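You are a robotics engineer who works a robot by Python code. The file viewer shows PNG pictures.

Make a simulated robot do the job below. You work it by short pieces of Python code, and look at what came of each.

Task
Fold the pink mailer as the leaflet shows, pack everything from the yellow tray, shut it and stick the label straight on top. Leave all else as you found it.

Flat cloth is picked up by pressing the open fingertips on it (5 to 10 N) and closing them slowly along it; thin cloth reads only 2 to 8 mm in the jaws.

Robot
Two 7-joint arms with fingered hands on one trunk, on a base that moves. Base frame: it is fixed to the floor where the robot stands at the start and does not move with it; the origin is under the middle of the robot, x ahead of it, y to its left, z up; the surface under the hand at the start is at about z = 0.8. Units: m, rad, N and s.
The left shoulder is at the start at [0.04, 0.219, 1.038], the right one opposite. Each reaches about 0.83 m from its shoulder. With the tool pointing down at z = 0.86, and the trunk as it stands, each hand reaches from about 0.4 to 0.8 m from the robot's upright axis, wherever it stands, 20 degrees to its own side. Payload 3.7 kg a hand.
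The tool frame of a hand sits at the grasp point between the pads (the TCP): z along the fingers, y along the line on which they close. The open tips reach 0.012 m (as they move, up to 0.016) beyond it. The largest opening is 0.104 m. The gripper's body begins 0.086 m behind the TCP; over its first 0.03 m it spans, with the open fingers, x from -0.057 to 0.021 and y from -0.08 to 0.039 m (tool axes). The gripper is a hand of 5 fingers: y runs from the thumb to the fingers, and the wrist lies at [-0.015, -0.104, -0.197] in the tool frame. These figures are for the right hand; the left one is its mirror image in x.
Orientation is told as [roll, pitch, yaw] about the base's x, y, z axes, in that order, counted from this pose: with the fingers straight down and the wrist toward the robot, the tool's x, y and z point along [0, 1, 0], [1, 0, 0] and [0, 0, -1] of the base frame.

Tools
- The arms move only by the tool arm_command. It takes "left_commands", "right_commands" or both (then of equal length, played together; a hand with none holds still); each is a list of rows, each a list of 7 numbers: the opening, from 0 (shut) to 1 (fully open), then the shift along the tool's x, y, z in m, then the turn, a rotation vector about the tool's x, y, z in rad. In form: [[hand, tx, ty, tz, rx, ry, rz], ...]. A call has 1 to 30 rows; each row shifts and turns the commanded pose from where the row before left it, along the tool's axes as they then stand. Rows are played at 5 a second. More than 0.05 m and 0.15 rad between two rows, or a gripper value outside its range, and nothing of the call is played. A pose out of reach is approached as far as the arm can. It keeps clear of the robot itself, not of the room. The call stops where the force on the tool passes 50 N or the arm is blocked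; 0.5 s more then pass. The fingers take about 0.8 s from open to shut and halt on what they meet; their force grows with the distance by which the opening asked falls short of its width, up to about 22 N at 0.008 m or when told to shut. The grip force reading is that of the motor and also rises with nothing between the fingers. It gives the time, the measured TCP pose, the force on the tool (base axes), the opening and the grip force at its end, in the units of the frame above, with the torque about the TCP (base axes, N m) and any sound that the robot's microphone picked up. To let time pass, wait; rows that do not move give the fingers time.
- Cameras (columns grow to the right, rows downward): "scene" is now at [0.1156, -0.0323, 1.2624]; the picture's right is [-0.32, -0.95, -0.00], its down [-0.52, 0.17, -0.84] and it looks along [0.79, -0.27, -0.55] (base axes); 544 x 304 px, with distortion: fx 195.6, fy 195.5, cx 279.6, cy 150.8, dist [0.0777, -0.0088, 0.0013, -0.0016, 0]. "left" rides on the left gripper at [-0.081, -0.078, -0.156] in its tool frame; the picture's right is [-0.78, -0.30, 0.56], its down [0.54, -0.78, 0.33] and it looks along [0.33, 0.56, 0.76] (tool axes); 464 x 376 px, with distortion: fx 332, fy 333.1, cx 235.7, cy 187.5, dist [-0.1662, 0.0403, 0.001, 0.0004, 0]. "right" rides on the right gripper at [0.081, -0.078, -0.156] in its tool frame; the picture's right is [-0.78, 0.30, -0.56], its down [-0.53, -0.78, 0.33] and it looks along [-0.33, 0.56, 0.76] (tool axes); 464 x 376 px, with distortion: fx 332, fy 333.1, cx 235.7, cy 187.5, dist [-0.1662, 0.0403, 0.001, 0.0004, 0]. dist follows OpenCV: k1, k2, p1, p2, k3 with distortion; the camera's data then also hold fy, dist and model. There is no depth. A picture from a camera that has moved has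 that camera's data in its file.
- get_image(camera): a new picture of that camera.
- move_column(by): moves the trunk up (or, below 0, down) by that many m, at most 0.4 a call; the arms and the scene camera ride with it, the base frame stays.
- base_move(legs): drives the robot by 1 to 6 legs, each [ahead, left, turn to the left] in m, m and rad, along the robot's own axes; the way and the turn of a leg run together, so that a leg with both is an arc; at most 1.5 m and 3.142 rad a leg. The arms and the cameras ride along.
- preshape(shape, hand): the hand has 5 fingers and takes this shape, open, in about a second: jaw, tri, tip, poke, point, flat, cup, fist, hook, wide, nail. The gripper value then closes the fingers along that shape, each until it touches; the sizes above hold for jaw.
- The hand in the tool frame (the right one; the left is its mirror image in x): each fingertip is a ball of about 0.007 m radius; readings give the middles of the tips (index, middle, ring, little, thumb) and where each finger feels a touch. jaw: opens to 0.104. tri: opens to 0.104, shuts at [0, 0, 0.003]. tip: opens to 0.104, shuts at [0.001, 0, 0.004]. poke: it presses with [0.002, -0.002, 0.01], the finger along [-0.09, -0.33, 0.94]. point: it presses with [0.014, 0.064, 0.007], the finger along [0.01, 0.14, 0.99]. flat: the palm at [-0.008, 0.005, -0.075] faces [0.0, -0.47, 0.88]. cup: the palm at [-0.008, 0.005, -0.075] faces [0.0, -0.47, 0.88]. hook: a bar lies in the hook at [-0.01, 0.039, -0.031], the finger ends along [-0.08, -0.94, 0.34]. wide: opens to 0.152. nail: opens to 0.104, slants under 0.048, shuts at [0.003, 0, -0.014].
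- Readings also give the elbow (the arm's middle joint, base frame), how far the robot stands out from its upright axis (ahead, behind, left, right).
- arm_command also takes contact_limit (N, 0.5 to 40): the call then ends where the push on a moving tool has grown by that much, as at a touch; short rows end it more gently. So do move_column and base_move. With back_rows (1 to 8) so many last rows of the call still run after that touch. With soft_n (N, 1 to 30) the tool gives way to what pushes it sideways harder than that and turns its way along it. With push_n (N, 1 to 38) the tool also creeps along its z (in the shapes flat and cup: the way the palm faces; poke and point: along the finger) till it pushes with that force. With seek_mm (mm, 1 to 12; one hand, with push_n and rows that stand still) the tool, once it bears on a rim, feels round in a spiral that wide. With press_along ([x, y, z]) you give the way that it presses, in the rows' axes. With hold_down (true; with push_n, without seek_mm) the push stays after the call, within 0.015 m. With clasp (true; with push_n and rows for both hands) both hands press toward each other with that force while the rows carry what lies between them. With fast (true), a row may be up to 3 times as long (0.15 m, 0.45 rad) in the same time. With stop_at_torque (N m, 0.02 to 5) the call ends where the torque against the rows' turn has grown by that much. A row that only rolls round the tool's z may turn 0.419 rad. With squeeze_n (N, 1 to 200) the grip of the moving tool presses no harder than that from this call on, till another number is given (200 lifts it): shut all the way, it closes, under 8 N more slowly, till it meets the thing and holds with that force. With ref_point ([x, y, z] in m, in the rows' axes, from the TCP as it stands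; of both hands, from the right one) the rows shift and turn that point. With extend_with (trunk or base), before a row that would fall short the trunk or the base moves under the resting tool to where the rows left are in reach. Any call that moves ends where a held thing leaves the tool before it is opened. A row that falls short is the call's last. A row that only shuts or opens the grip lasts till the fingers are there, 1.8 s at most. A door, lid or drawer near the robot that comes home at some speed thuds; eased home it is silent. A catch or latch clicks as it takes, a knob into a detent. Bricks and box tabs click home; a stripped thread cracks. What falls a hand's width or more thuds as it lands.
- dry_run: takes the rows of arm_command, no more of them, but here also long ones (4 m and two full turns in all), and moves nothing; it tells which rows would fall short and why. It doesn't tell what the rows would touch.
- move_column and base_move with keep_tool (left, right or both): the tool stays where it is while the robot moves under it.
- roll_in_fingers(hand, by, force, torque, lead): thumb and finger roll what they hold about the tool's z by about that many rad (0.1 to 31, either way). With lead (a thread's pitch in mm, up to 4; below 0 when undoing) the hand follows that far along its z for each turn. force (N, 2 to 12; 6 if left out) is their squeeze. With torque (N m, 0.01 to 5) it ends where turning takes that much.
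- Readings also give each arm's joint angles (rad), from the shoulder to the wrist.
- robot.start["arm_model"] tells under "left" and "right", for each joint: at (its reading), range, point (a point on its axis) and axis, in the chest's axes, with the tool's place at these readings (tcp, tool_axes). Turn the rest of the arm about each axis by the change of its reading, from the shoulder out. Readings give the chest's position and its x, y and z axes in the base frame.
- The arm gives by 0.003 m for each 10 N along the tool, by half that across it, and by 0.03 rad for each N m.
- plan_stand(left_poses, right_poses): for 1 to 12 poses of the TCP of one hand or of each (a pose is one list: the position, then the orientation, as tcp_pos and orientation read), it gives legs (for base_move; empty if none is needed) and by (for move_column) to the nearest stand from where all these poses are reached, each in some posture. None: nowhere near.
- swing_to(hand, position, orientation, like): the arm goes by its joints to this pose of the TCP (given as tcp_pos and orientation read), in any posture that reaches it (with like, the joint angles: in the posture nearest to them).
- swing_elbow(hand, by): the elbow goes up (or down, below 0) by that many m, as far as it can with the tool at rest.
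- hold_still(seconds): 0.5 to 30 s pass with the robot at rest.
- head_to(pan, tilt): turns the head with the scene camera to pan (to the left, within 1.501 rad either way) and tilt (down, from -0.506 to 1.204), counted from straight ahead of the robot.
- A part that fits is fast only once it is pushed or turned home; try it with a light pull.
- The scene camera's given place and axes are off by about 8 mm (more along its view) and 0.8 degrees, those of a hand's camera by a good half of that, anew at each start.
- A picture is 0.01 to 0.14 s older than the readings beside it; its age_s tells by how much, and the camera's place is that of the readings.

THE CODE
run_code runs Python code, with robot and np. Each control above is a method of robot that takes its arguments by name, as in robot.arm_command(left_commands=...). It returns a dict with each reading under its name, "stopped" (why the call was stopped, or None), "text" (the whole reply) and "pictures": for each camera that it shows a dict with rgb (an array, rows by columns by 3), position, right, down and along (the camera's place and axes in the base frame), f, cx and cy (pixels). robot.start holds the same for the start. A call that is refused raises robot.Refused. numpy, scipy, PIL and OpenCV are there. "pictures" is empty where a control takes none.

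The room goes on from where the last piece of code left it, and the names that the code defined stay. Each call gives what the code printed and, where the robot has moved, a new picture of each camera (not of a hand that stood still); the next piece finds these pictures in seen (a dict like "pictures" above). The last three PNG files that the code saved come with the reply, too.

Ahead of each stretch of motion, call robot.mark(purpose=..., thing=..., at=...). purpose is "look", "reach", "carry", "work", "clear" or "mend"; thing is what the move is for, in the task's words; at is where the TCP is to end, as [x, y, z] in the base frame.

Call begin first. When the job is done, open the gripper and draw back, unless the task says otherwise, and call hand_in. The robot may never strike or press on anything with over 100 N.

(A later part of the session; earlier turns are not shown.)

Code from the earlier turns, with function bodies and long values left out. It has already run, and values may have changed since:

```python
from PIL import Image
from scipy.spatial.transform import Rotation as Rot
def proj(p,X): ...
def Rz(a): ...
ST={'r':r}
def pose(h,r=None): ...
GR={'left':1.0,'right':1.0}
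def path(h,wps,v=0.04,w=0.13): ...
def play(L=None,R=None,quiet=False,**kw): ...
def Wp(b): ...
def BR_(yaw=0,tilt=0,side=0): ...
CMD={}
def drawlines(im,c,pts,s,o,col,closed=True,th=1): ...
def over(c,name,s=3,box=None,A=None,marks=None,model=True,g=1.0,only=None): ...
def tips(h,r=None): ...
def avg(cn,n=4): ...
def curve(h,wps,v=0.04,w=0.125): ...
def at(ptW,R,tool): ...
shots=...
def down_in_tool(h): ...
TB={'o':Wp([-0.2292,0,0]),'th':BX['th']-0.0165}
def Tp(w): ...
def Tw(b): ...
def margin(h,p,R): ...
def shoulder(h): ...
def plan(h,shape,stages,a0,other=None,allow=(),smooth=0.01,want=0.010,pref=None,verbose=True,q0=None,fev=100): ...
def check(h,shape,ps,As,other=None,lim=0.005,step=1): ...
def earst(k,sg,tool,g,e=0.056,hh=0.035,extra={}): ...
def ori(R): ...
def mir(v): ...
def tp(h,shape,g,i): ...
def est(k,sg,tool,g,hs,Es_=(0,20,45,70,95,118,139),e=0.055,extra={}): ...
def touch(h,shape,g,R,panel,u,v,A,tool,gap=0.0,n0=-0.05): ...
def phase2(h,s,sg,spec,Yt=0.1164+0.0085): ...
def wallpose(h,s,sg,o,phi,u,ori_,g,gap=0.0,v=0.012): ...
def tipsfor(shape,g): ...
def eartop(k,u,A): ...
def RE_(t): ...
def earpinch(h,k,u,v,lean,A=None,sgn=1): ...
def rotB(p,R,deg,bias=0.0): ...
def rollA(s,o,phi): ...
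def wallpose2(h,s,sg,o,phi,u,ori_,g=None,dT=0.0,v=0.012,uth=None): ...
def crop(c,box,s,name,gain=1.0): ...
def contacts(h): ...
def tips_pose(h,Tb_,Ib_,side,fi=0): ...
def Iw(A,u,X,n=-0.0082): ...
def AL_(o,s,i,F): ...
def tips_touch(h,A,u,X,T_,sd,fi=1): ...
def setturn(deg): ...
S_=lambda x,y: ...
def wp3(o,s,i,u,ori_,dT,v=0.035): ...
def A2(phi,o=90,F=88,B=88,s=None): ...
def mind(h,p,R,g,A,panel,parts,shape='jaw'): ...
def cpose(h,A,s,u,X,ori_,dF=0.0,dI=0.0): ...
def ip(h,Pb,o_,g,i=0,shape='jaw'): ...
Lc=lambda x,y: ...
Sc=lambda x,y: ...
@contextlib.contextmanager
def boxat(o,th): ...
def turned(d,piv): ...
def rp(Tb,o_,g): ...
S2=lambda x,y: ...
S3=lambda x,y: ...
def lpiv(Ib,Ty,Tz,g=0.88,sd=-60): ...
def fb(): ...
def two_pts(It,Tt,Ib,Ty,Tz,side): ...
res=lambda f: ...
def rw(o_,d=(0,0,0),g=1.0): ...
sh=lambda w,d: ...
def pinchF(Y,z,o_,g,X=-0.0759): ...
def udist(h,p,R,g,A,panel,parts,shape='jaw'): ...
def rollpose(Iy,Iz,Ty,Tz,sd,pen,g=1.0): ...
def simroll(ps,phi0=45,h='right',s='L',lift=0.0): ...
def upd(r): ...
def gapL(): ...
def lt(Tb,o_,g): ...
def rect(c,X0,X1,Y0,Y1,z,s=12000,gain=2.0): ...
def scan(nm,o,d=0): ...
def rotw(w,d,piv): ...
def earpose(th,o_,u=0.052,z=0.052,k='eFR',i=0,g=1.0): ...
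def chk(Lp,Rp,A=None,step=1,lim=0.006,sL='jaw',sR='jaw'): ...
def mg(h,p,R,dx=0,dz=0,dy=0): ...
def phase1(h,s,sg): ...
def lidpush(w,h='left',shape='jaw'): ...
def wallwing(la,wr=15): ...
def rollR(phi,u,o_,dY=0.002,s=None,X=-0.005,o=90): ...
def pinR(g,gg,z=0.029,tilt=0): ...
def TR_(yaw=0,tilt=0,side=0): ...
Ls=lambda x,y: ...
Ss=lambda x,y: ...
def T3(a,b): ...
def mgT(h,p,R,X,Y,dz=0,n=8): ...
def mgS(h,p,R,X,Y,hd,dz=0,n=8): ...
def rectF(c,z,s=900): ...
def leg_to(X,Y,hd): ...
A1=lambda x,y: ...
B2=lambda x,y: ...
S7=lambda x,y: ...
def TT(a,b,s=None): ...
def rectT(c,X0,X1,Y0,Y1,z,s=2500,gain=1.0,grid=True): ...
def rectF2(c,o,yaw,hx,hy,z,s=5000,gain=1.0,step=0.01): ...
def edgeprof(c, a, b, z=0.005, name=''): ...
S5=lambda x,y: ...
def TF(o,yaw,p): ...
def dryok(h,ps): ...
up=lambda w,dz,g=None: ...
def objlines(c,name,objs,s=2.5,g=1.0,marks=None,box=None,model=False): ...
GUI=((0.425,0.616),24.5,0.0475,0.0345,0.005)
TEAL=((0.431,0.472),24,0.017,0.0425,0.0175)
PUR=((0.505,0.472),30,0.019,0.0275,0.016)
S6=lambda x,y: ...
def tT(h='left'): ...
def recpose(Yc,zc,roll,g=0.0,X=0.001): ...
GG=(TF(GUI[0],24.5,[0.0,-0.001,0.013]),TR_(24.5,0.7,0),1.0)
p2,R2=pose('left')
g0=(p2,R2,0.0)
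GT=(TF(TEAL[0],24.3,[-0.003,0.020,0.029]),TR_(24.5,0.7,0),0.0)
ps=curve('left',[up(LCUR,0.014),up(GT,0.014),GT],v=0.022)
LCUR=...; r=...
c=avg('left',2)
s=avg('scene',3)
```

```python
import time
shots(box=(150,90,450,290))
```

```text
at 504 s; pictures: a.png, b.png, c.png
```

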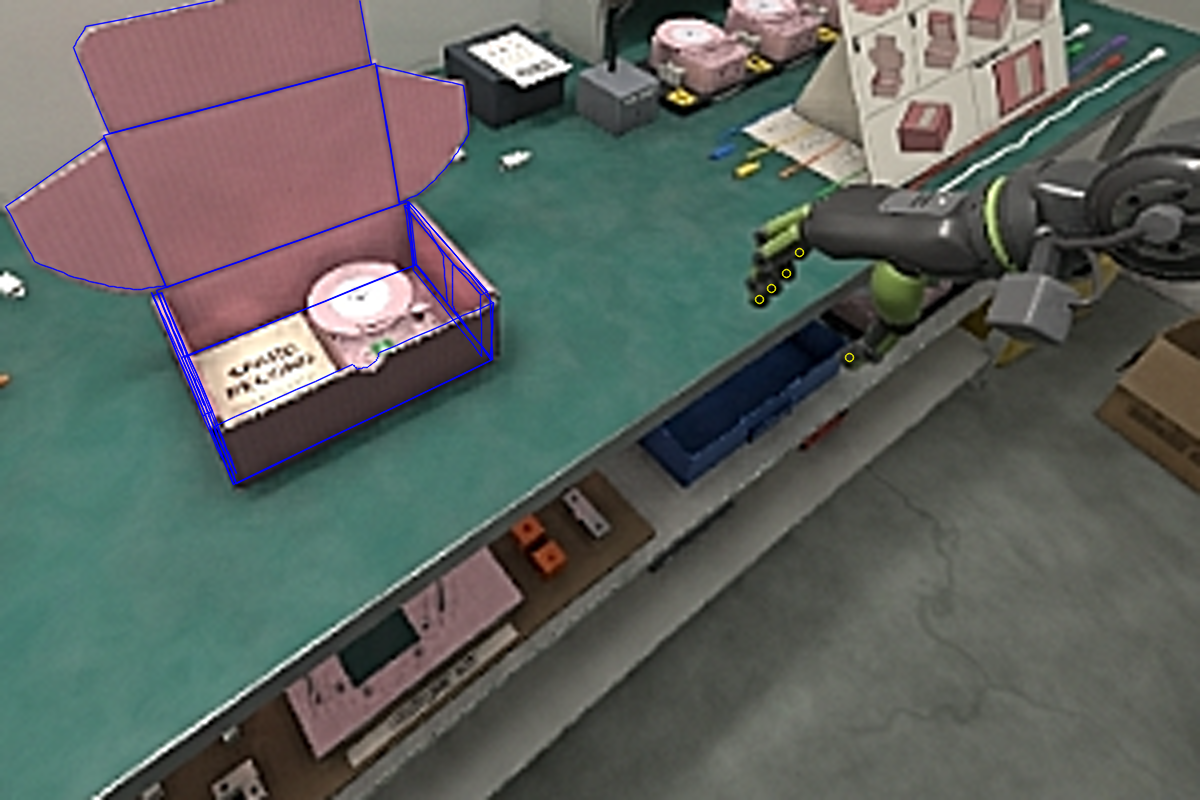

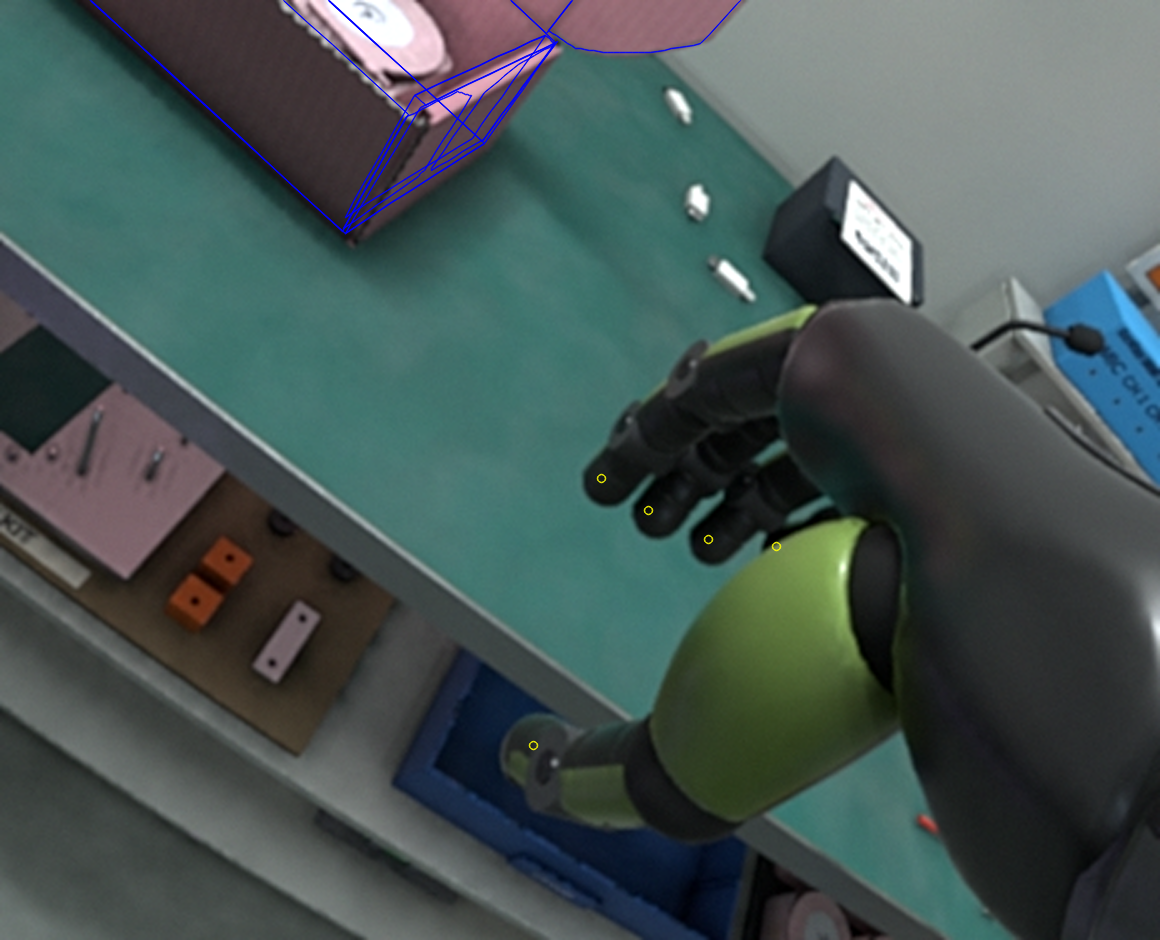

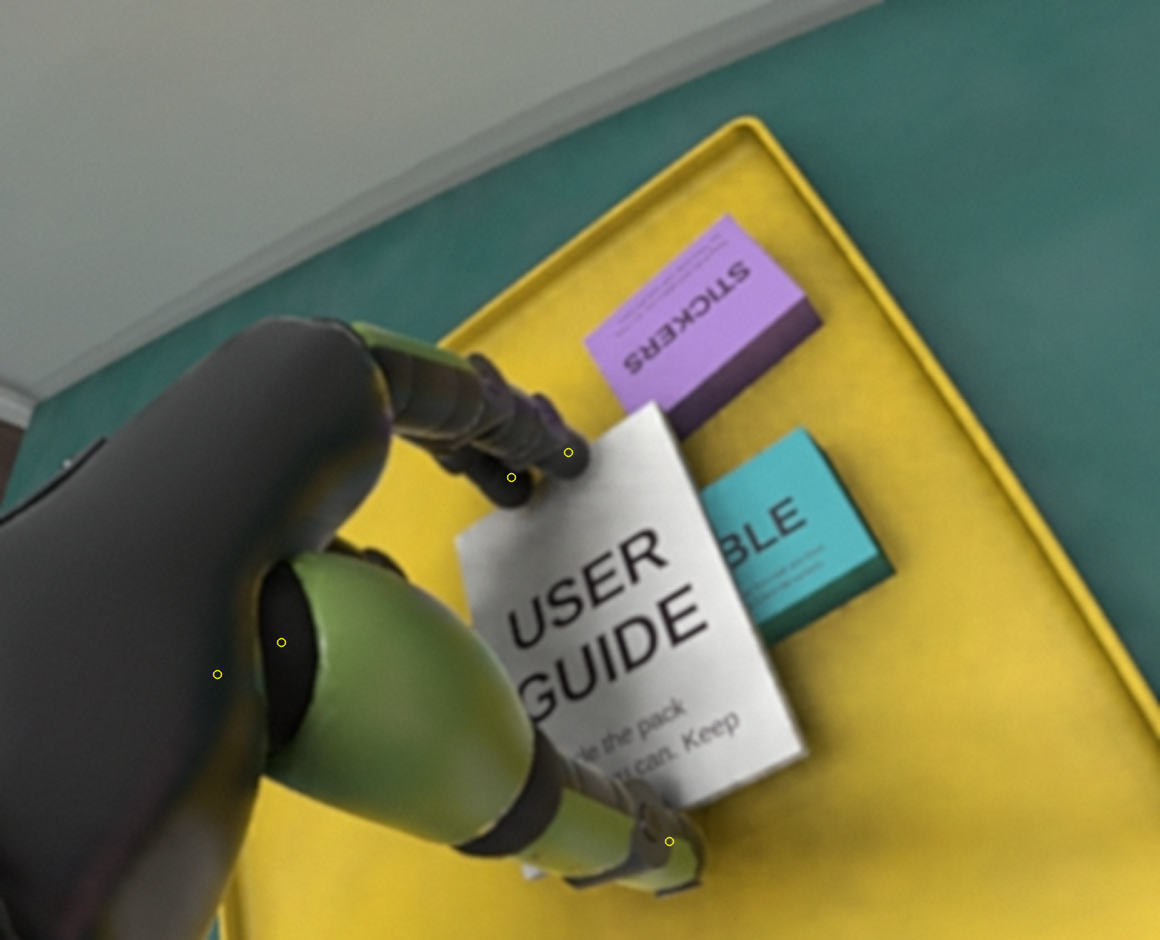

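```python
CMD['left']=LCUR[:2]
G1=(TF(TEAL[0],24.3,[0.001,0.022,0.034]),TR_(24.5,0.7,0),1.0)
robot.mark(purpose='mend',thing='user guide',at=G1[0].tolist())
Lp=[(LCUR[0]+[0,0,0.003],LCUR[1],1.0),G1]
r=play(L=Lp); LCUR=G1
print(r['left_fingertips'],r['left_touch'])
c=avg('left',3)
over(c,'a.png',2.5,model=False,marks=list(tips('left')))
Image.fromarray(rectF2(c,TEAL[0],24.3,0.09,0.08,0.0205)).save('b.png')
```

```text
t 504.9 stopped: None
  left [0.9656 0.3709 0.8359] [-0.001 -0.014  0.187] F [0.5, 0.2, 0.4] T [-0.01, 0.02, 0.0] w 0.098 ff 0.0
  > left joints allow a turn about the tool's z of: [0.698, -1.222]
Traceback (most recent call last):
  File "code268", line 6, in <module>
    print(r['left_fingertips'],r['left_touch'])
                               ~^^^^^^^^^^^^^^
KeyError: 'left_touch'
at 505 s; pictures: scene, left
```

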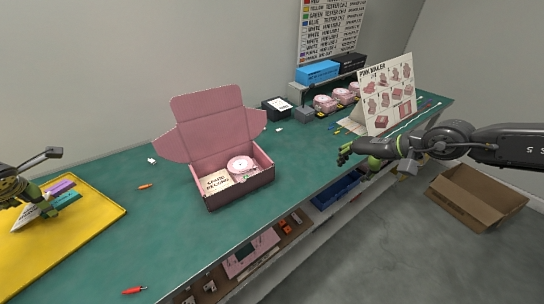

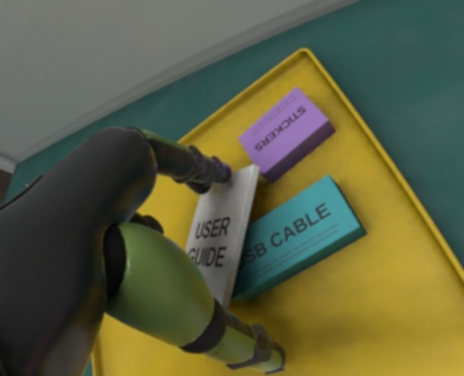

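```python
r=ST['r']; print(r['left_fingertips'])
c=avg('left',3); s=avg('scene',3)
objlines(c,'a.png',[TEAL,PUR],s=2.5,marks=list(tips('left')))
objlines(s,'b.png',[TEAL,PUR],s=10,box=(0,150,130,250),marks=list(tips('left')))
```

```text
[[-0.0095, 0.0551, 0.0047], [0.0094, 0.0581, 0.0038], [0.0252, -0.0051, -0.0623], [0.0356, -0.0083, -0.0673], [0.0019, -0.0565, 0.0021]]
at 505 s; pictures: a.png, b.png
```

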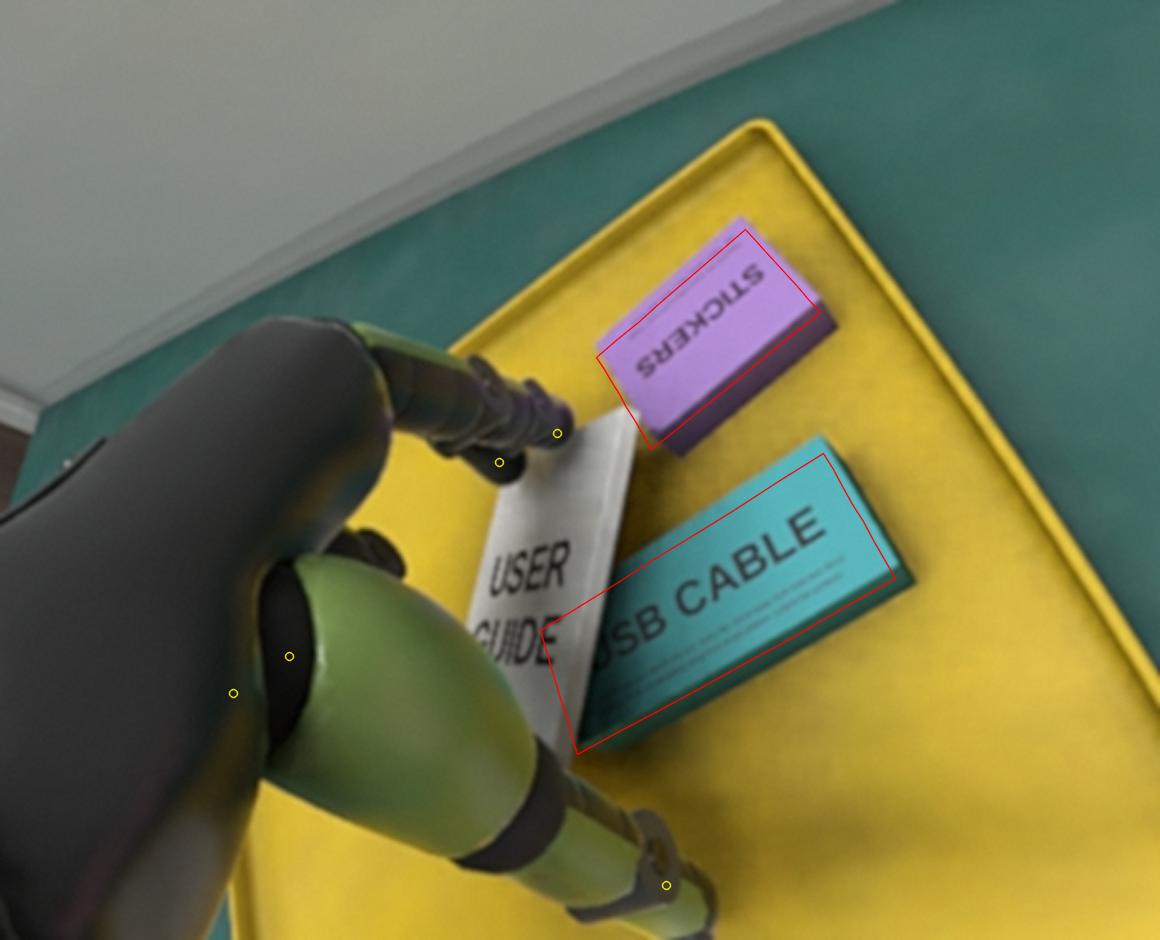

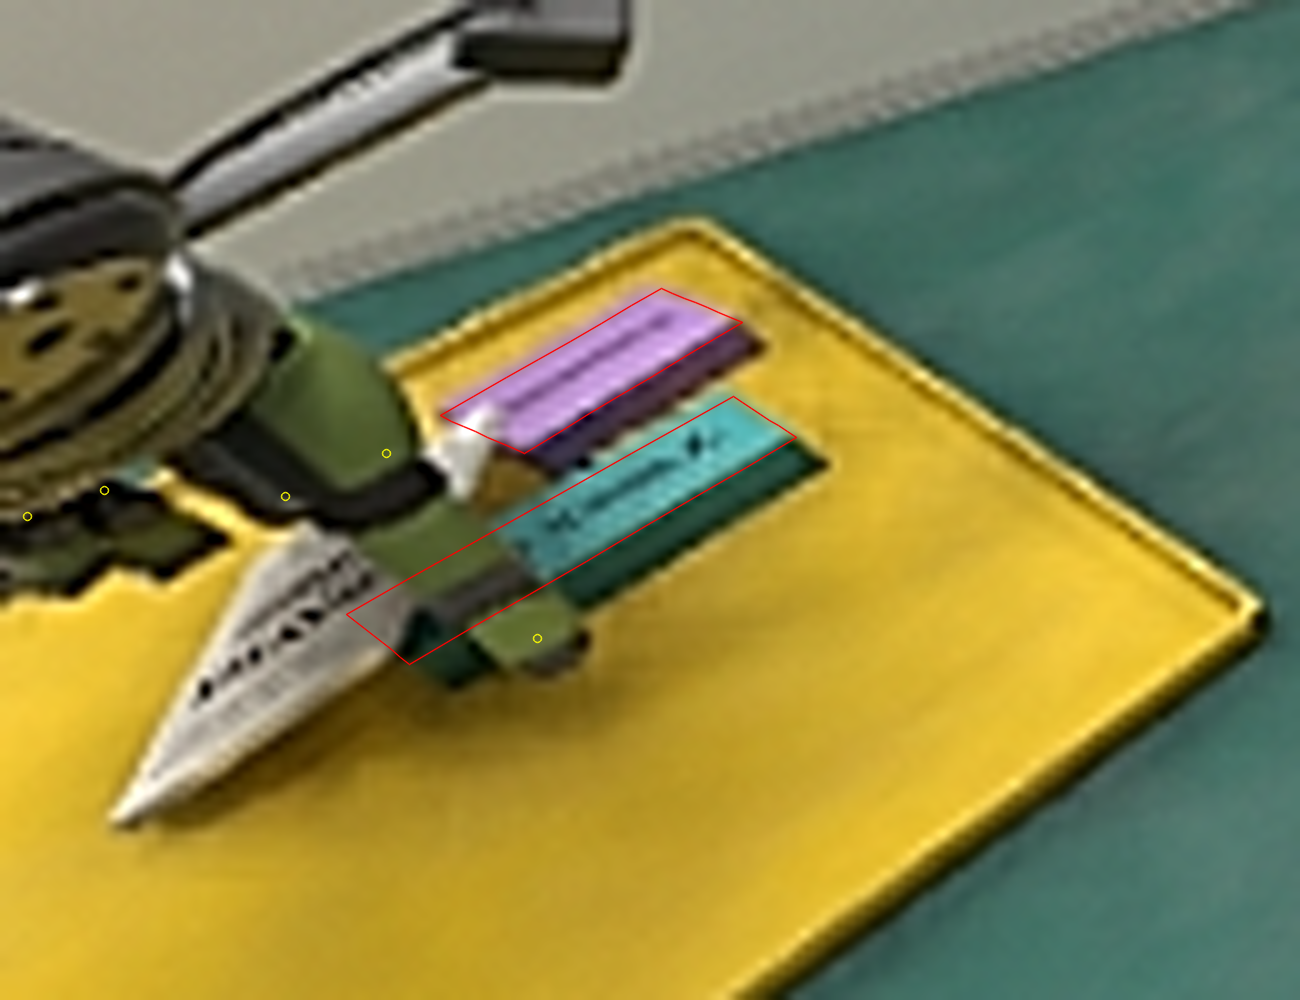

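```python
from scipy.optimize import least_squares
cL,cS=c,s
pl=lambda x,y:(np.array([x,y])+0.5)/2.5-0.5
ps=lambda x,y:(np.array([x,y])+0.5)/10-0.5+[0,150]
RT=Rz(TB['th']+np.radians(24.3)); oT=TF(TEAL[0],24.3,[0,0,0])
def gpose(x): return oT+RT@x[:3], RT@Rot.from_euler('xyz',x[3:6]).as_matrix()
def gc(x,u,v,w=0): o,R=gpose(x); return o+R@np.array([u*0.0475,v*0.0345,w])
def dline(cam,a,b,q):
    P_=proj(cam,np.array([a+(b-a)*t for t in np.linspace(0,1,60)])); i=np.linalg.norm(P_-q,axis=1).argmin(); i=min(i,58); d=P_[i+1]-P_[i]; d/=np.linalg.norm(d); e=q-P_[i]; return d[0]*e[1]-d[1]*e[0]
def res(x):
    o=[]
    oL=x[6:8]; oS=x[8:10]
    o+=list(proj(cL,gc(x,1,-1))[0]-pl(627,407)-oL)
    o+=list(0.5*(proj(cL,gc(x,1,1))[0]-pl(503,486)-oL))
    o.append(dline(cL,gc(x,1,-1),gc(x,-1,-1),pl(555,720)+oL))
    o.append(dline(cL,gc(x,1,1),gc(x,-1,1),pl(469,615)+oL))
    o+=list(1.5*(proj(cS,gc(x,-1,1))[0]-ps(112,818)-oS))
    o+=list(1.5*(proj(cS,gc(x,1,-1))[0]-ps(487,408)-oS))
    o.append(1.5*dline(cS,gc(x,1,1),gc(x,-1,1),ps(250,585)+oS))
    o.append(1.5*dline(cS,gc(x,-1,-1),gc(x,-1,1),ps(395,635)+oS))
    o+=list((oL-[1,-3])/2)+list((oS-[0,-0.5])/0.8)
    o.append((Tp(gc(x,1,1))[2]-0.0055)/0.001); o.append((Tp(gc(x,-1,1))[2]-0.0055)/0.001)
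    return np.array(o)
sol=least_squares(res,[0,0.04,0.02,-0.4,0,0,0,0,0,0],x_scale=[.001]*3+[.02]*3+[1]*4); x=sol.x; print(x[:3],np.degrees(x[3:6]),x[6:],res(x).round(1))
for u,v in((1,1),(1,-1),(-1,-1),(-1,1)): print(u,v,(RT.T@(gc(x,u,v)-oT)).round(4))
GP=x.copy()
def gdraw(cam,name,sc,box=None):
    im=over(cam,None,sc,box,model=False,marks=list(tips('left'))); o=np.zeros(2) if box is None else np.array(box[:2],float)
    drawlines(im,cam,np.array([gc(GP,u,v) for u,v in((1,1),(1,-1),(-1,-1),(-1,1))]),sc,o,(255,0,0)); Image.fromarray(im).save(name)
gdraw(cL,'a.png',2.5); gdraw(cS,'b.png',10,(0,150,130,250))
```

```text
[0.027  0.0426 0.0207] [-25.8424   2.1426 -33.5834] [ 1.1422 -4.4218  0.2814 -0.5883] [-1.8  1.3  0.8 -3.9  1.   0.4  0.3  0.6  0.4 -0.4 -0.3 -0.2  0.1 -0.7  0.4 -0.1 -1.6  2. ]
1 1 [0.0833 0.0425 0.0039]
1 -1 [ 0.0498 -0.0099  0.034 ]
-1 -1 [-0.0292  0.0427  0.0375]
-1 1 [0.0042 0.095  0.0075]
at 505 s; pictures: a.png, b.png
```

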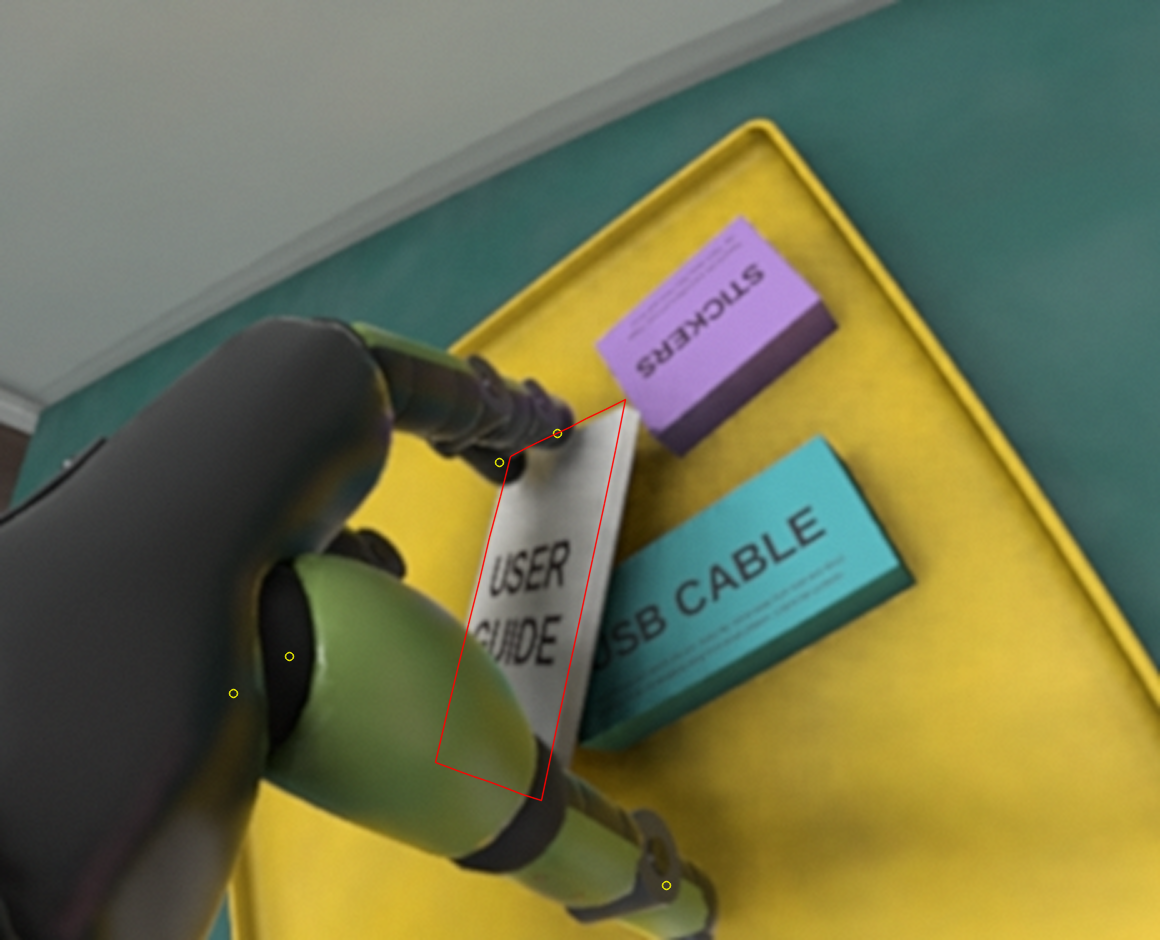

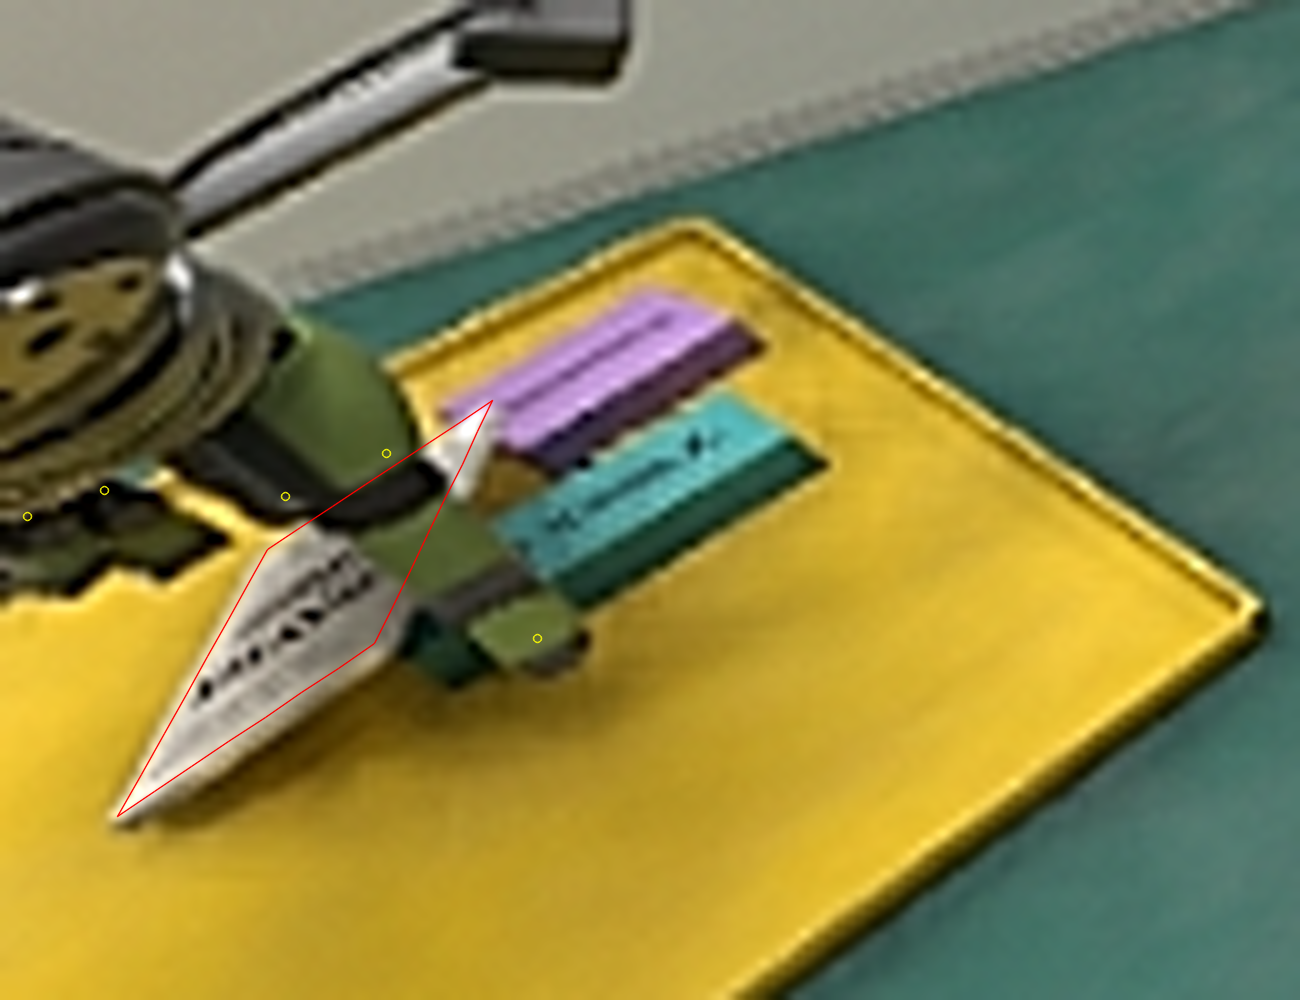

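```python
def gr(x,v0=0.002,zmid=0.0100,side=-15,du=0.0):
    o,Rg=gpose(x); yaw=24.3+np.degrees(x[5]); R=TR_(yaw,0,side); oT_=Tp(o)
    tm=np.array([0.0094,0.058,0.0038]); mid=np.array([0.0005,0.0,0.004])
    p=at(TF(oT_[:2],yaw,[du,v0,0.02]),R,mid); p[2]+=zmid-Tp(p+R@tm)[2]
    return p,R
p,R=gr(GP)
for t in ([-0.0095,0.0551,0.0047],[0.0094,0.0581,0.0038],[0.0019,-0.0565,0.0021]):
    w=p+R@np.array(t); o,Rg=gpose(GP); print((RT.T@(w-oT)).round(4),(Rg.T@(w-o)).round(4))
GA=(p-R[:,2]*0.035,R,1.0)
CMD['left']=LCUR[:2]
Lp=curve('left',[(LCUR[0]+[0,0,0.022],LCUR[1],1.0),((LCUR[0]+GA[0])/2+[0,0,0.018],TR_(8,0,-7),1.0),GA],v=0.025,w=0.11)
print(len(Lp),margin('left',p,R),Tp(GA[0]))
if dryok('left',Lp+[(p,R,1.0)]):
    robot.mark(purpose='mend',thing='user guide',at=p.tolist())
    play(L=Lp); LCUR=GA
    cL2=avg('left',3); cS2=avg('scene',3)
    gdraw(cL2,'a.png',2.5); gdraw(cS2,'b.png',10,(0,150,130,250))
```

```text
[0.0686 0.0056 0.014 ] [ 0.0553 -0.005  -0.0076]
[0.0813 0.0193 0.01  ] [ 0.0585  0.0133 -0.003 ]
[-0.0179  0.077   0.0136] [-0.0562  0.0075 -0.0066]
7 0.77 [0.44   0.5334 0.0499]
t 507.4 stopped: None
  left [0.9911 0.4061 0.8534] [-0.268 -0.003 -0.402] F [-0.1, 0.5, 1.3] T [0.01, 0.02, -0.02] w 0.1037 ff 0.1
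  > left joints allow a turn about the tool's z of: [0.349, -1.571]
at 507 s; pictures: scene, left, a.png, b.png
```

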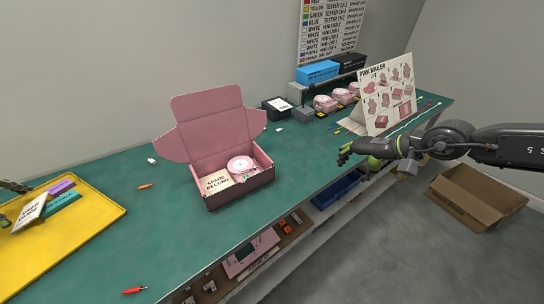

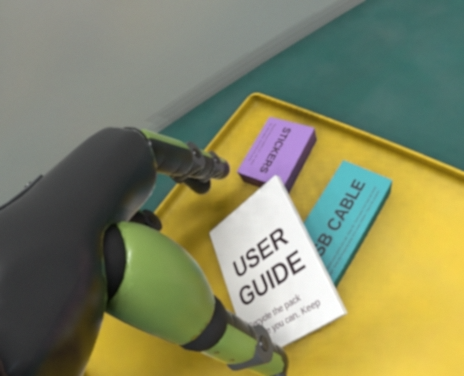

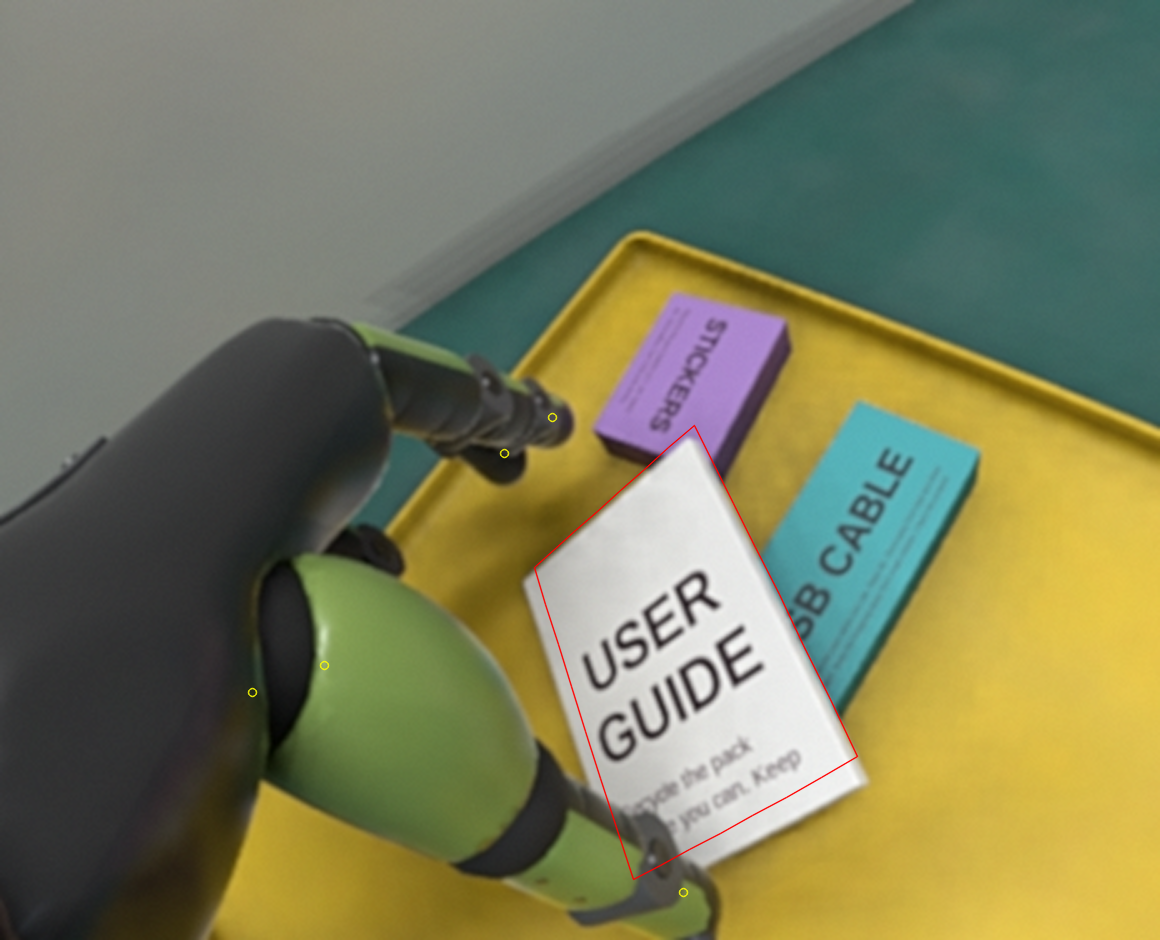

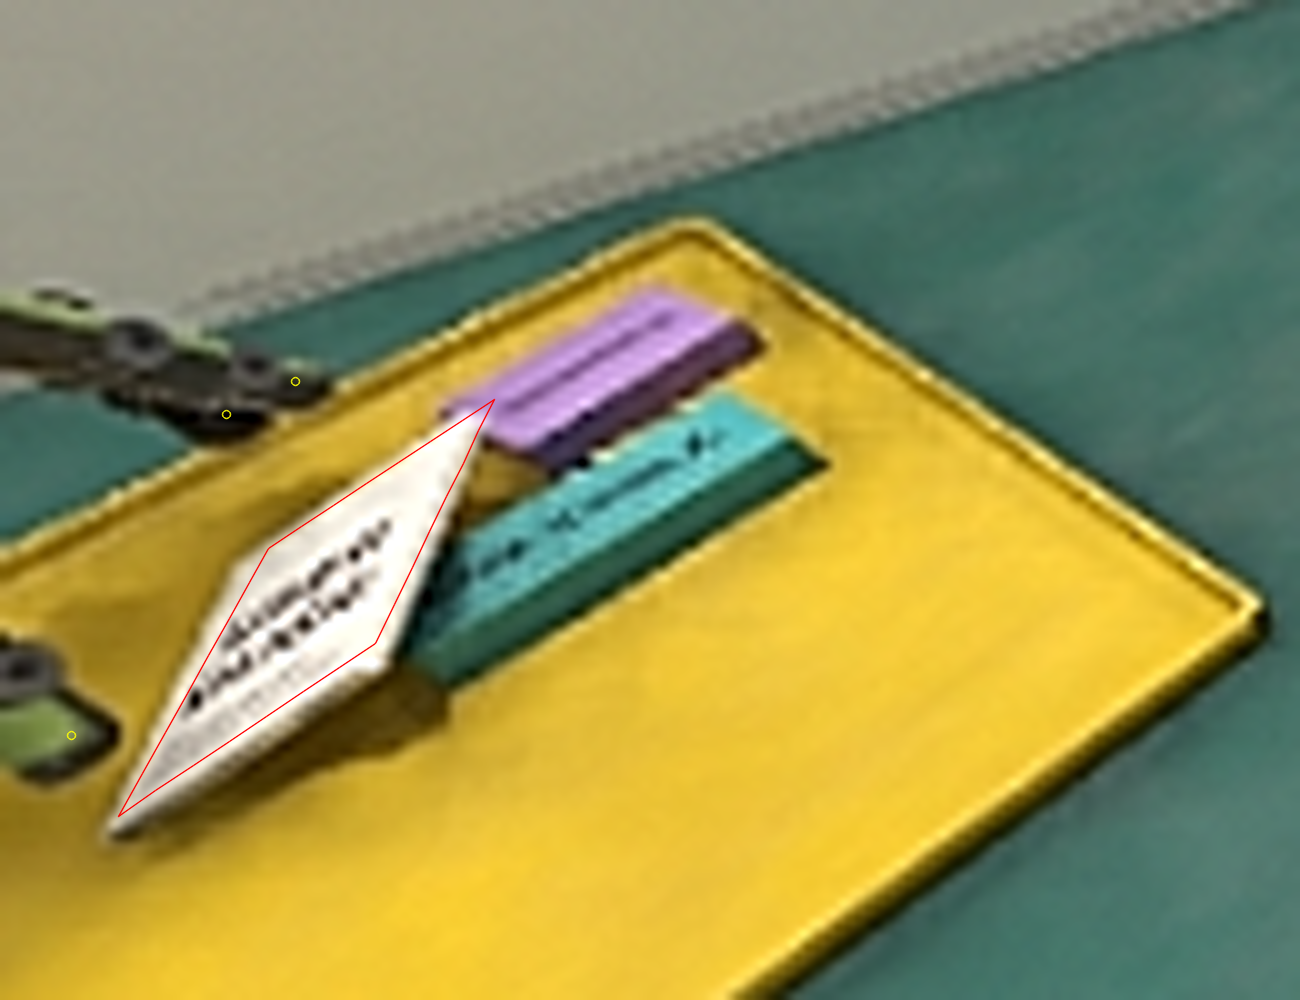

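```python
def bc(b,u,v,top=1): return TF(b[:2],np.degrees(b[2]),[u*b[3],v*b[4],b[5] if top else 0.0025])
def res2(y):
    x=y[:6]; oL=y[6:8]; oS=y[8:10]; t=y[10:16]; q=y[16:22]; oL1=y[22:24]; o=[]
    for (u,v),px in (((1,-1),(691,433)),((1,1),(523,582)),((-1,-1),(866,783))): o+=list(proj(cL2,gc(x,u,v))[0]-pl(*px)-oL)
    o.append(dline(cL2,gc(x,1,1),gc(x,-1,1),pl(585,780)+oL)); o.append(dline(cL2,gc(x,-1,-1),gc(x,-1,1),pl(712,865)+oL))
    for (u,v),px in (((1,-1),(484,412)),((1,1),(245,560)),((-1,-1),(380,660)),((-1,1),(105,828))): o+=list(1.5*(proj(cS2,gc(x,u,v))[0]-ps(*px)-oS))
    for cam,of,L in ((cL2,oL,[(t,1,-1,1,(860,401)),(t,-1,-1,1,(980,450)),(q,1,-1,1,(673,293)),(q,-1,-1,1,(787,320)),(q,1,1,1,(594,428)),(q,-1,-1,0,(791,349))]),
                     (cL,oL1,[(t,1,-1,1,(821,436)),(t,-1,-1,1,(902,559)),(t,-1,-1,0,(915,581)),(t,-1,1,1,(581,742)),(q,1,1,1,(597,347)),(q,1,-1,1,(740,217)),(q,-1,-1,1,(821,297)),(q,-1,1,1,(660,432)),(q,-1,1,0,(681,456)),(q,-1,-1,0,(838,326))])):
        for b,u,v,tp_,px in L: o+=list(proj(cam,bc(b,u,v,tp_))[0]-pl(*px)-of)
    for b,u,v,tp_,px in [(t,-1,-1,0,(830,463)),(t,-1,1,0,(445,695)),(t,1,-1,1,(728,390)),(q,1,1,1,(440,412)),(q,-1,-1,0,(768,346)),(q,1,-1,1,(655,285))]: o+=list(1.5*(proj(cS2,bc(b,u,v,tp_))[0]-ps(*px)-oS))
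    o+=list(oL/2)+list(oL1/2)+list((oL-oL1)/1)+list(oS/1.5)
    o.append((Tp(gc(x,1,1))[2]-0.0055)/0.001); o.append((Tp(gc(x,-1,1))[2]-0.0055)/0.001)
    return np.array(o)
y0=np.r_[GP[:6],0,0,0,0,TEAL[0],np.radians(24),TEAL[2:],PUR[0],np.radians(30),PUR[2:],0,0]
sol=least_squares(res2,y0,x_scale=[.001]*3+[.02]*3+[1]*4+[.001,.001,.02,.001,.001,.001]*2+[1,1]); y=sol.x
print(y[:3],np.degrees(y[3:6]),y[6:10],y[22:]); print(y[10:16],np.degrees(y[12]),y[16:22],np.degrees(y[18])); print(res2(y).round(1))
GP=y[:6].copy()
for u,v in((1,1),(1,-1),(-1,-1),(-1,1)): print(u,v,(RT.T@(gc(GP,u,v)-oT)).round(4),(RT.T@(bc(y[16:22],u,v)-oT)).round(4))
gdraw(cL2,'a.png',2.5)
```

```text
[0.0244 0.0465 0.0206] [-23.9004  -0.3207 -32.6877] [ 0.1994 -0.538   0.0331 -0.2286] [-0.589  0.732]
[0.4338 0.4718 0.4263 0.0176 0.043  0.0178] 24.422335809227874 [0.5083 0.472  0.5479 0.0198 0.027  0.0165] 31.389554680414484
[ 0.4  3.   0.4 -0.6 -0.5 -0.8  2.6 -1.5 -1.1  0.1 -1.  -0.  -0.7  0.9  0.1  1.3 -0.5 -0.2 -0.9 -0.1  0.3  0.3 -0.7  0.1  0.6  0.1  0.  -0.8  1.1 -0.2 -1.2
  1.3  0.4 -0.6 -0.7  0.7  0.2 -1.1 -0.  -0.1 -0.5  0.4 -0.9  1.7  0.7 -0.2  0.  -0.5  0.3 -0.3  1.4 -1.   0.9 -0.1 -0.  -0.5  0.4 -0.3 -0.2 -0.2  0.1 -0.3
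 -0.3  0.4  0.8 -1.3  0.  -0.2  1.4  0.8]
1 1 [0.0814 0.0473 0.0069] [ 0.0868 -0.0026  0.0165]
1 -1 [ 0.0472 -0.0057  0.0348] [ 0.0934 -0.0562  0.0165]
-1 -1 [-0.0327  0.0456  0.0343] [ 0.0541 -0.0611  0.0165]
-1 1 [0.0015 0.0987 0.0063] [ 0.0475 -0.0075  0.0165]
at 507 s; pictures: a.png
```

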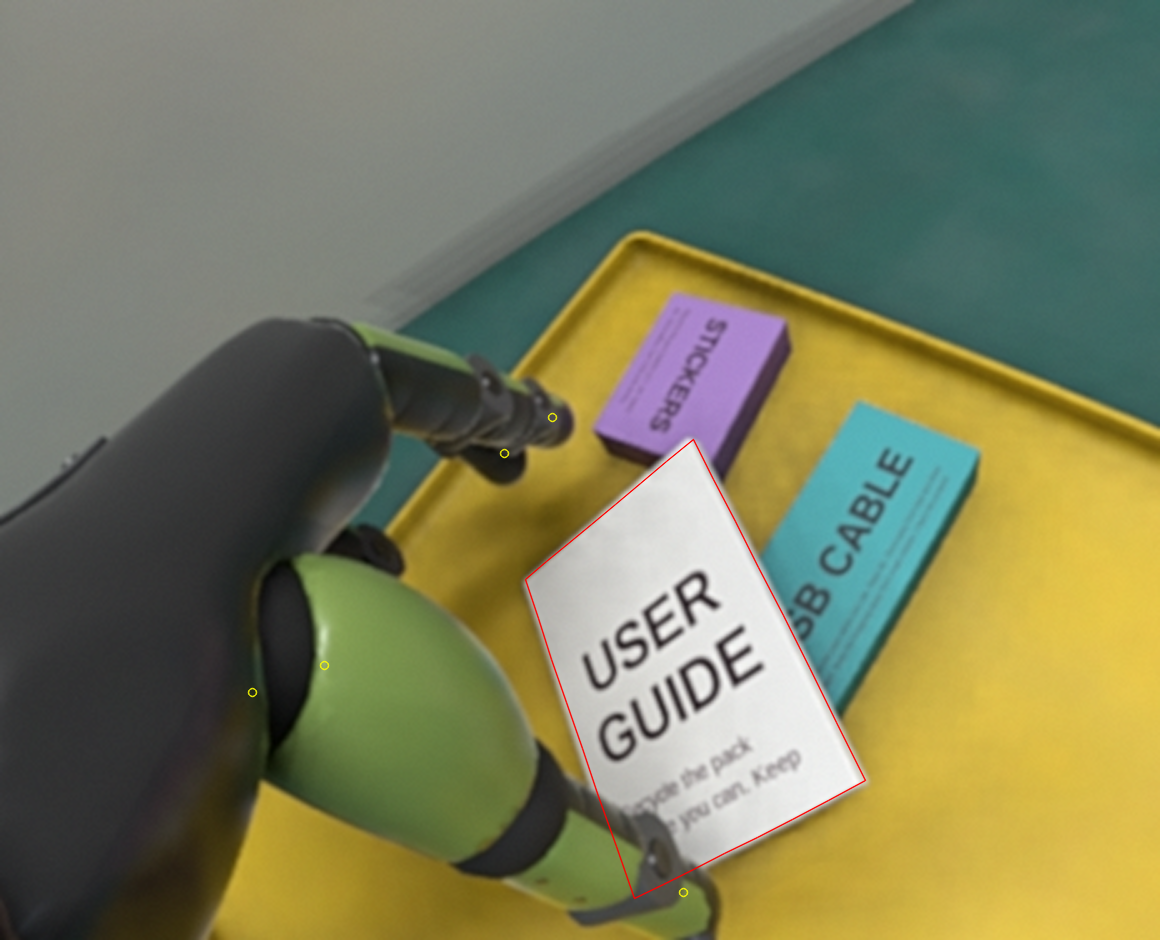

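```python
TEAL=((y[10],y[11]),np.degrees(y[12]),y[13],y[14],y[15]); PUR=((y[16],y[17]),np.degrees(y[18]),y[19],y[20],y[21])
p,R=gr(GP,v0=-0.0045,zmid=0.0102,side=-18,du=0.000)
for t in np.array(ST['r']['left_fingertips'])[[0,1,4]]:
    w=p+R@np.array(t); o,Rg=gpose(GP); print(t,(RT.T@(w-oT)).round(4),(Rg.T@(w-o)).round(4))
G2=(p,R,1.0); CMD['left']=LCUR[:2]
Lp=path('left',[(p-R[:,2]*0.02,R,1.0,0.008),(p,R,1.0,0.005)])
if dryok('left',Lp):
    r=play(L=Lp,contact_limit=4); LCUR=G2
    print(r.get('left_touch'))
    cL3=avg('left',2); gdraw(cL3,'a.png',2.5)
```

```text
[-0.0091  0.0576  0.0027] [0.0657 0.0043 0.017 ] [ 0.0576 -0.0105 -0.009 ]
[0.0085 0.0582 0.0037] [0.0751 0.0178 0.0106] [ 0.0581  0.0071 -0.0081]
[ 0.0001 -0.0601  0.0023] [-0.0286  0.0753  0.0145] [-0.0601 -0.0017 -0.007 ]
t 509.2 stopped: None
  left [0.9816 0.3959 0.8191] [-0.314  0.    -0.39 ] F [-0.2, -0.2, 0.8] T [0.01, -0.02, 0.03] w 0.1037 ff 0.0
  > left_touch: [-, [0.0133, 0.0611, 0.0126], -, -, -]
  > left joints allow a turn about the tool's z of: [0.349, 0.0]
[None, [0.0133, 0.0611, 0.0126], None, None, None]
at 509 s; pictures: scene, left, a.png
```

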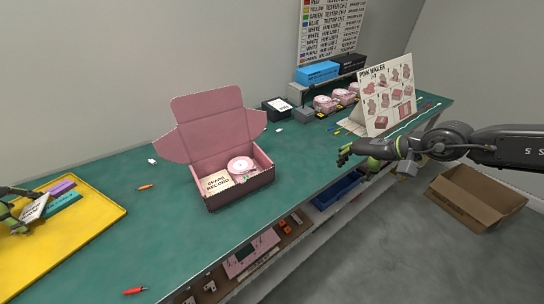

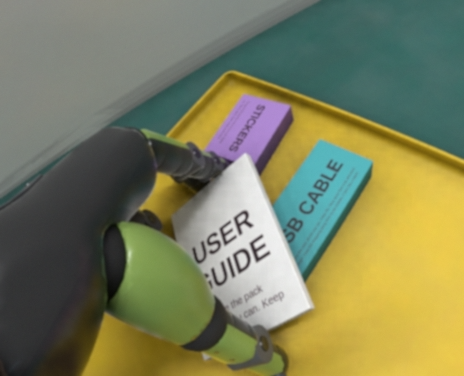

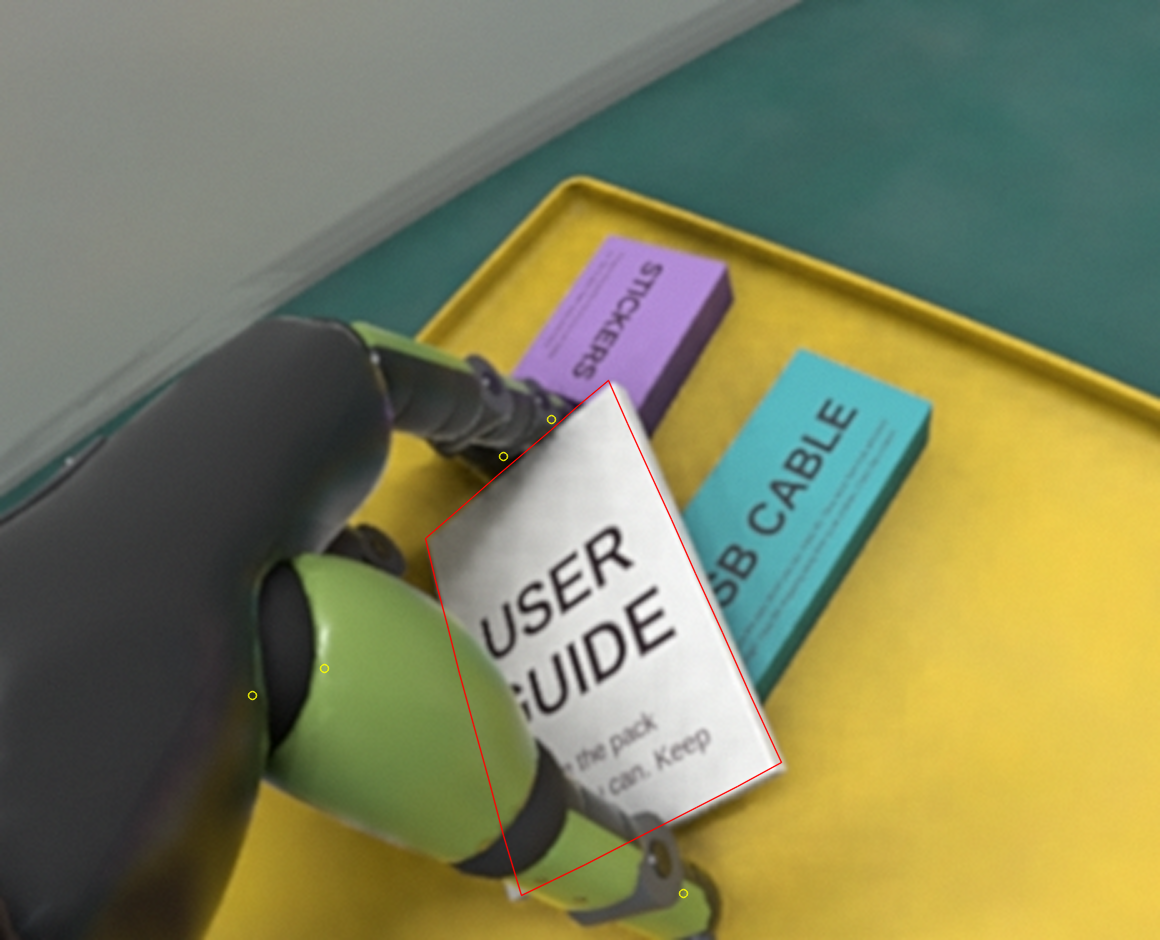

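```python
CMD['left']=G2[:2]
G3=(G2[0]+[0,0,0.0012],G2[1],0.0)
r=play(L=[(G3[0],G3[1],0.93),G3,G3],squeeze_n=5); LCUR=G3
print(r['left_fingertips'])
CMD['left']=G3[:2]
Rb=BR_(0,0,3)
PL=(Wp([-0.003,0.055,0.024]),Rb,0.0)
wps=[(G3[0]+[0,0,0.035],G3[1],0),(Tw([0.36,0.43,0.10]),TR_(-7,0,-8),0),(Tw([0.225,0.25,0.125]),BR_(0,0,0),0),(Wp([-0.006,0.11,0.125]),Rb,0),(Wp([-0.004,0.058,0.105]),Rb,0),(Wp([-0.003,0.055,0.06]),Rb,0)]
Lp=curve('left',wps,v=0.035,w=0.1); print(len(Lp))
chk([(a,b,0.9) for a,b,_ in Lp]+[(PL[0],Rb,0.9),(PL[0],Rb,1.0)],None,lim=0.008)
print(dryok('left',Lp+[PL]))
```

```text
t 510.4 stopped: None
  left [0.9806 0.3954 0.82  ] [-0.314  0.002 -0.39 ] F [0.6, -0.3, 0.5] T [-0.01, -0.02, 0.01] w 0.0939 ff 5.0
  > left_mean force: [0.14, 0.0, 0.09]
  > left_touch: [[-0.0091, 0.048, -0.0058], [0.0091, 0.0495, -0.0017], -, -, [-0.0007, -0.0463, -0.0061]]
  > right_mean force: [-0.11, -0.19, 0.17]
  > left joints allow a turn about the tool's z of: [0.349, 0.0]
[[-0.0091, 0.0537, 0.0035], [0.0102, 0.0527, 0.0034], [0.0249, -0.0075, -0.062], [0.0359, -0.0088, -0.0676], [-0.0004, -0.0547, 0.0035]]
18
17 L: little3/iL- 8, little3/sL- 8 | R: 
18 L: little1/iL- 6, little1/sL+ 6, little1/sL- 7, little2/iL- 7, little3/iL- 8 | R: 
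19 L: little1/iL- 6, thumb3/F+ 6, little1/sL+ 6, little1/sL- 7, little2/iL- 7, little3/iL- 8 | R: 
True
at 510 s; pictures: scene, left
```

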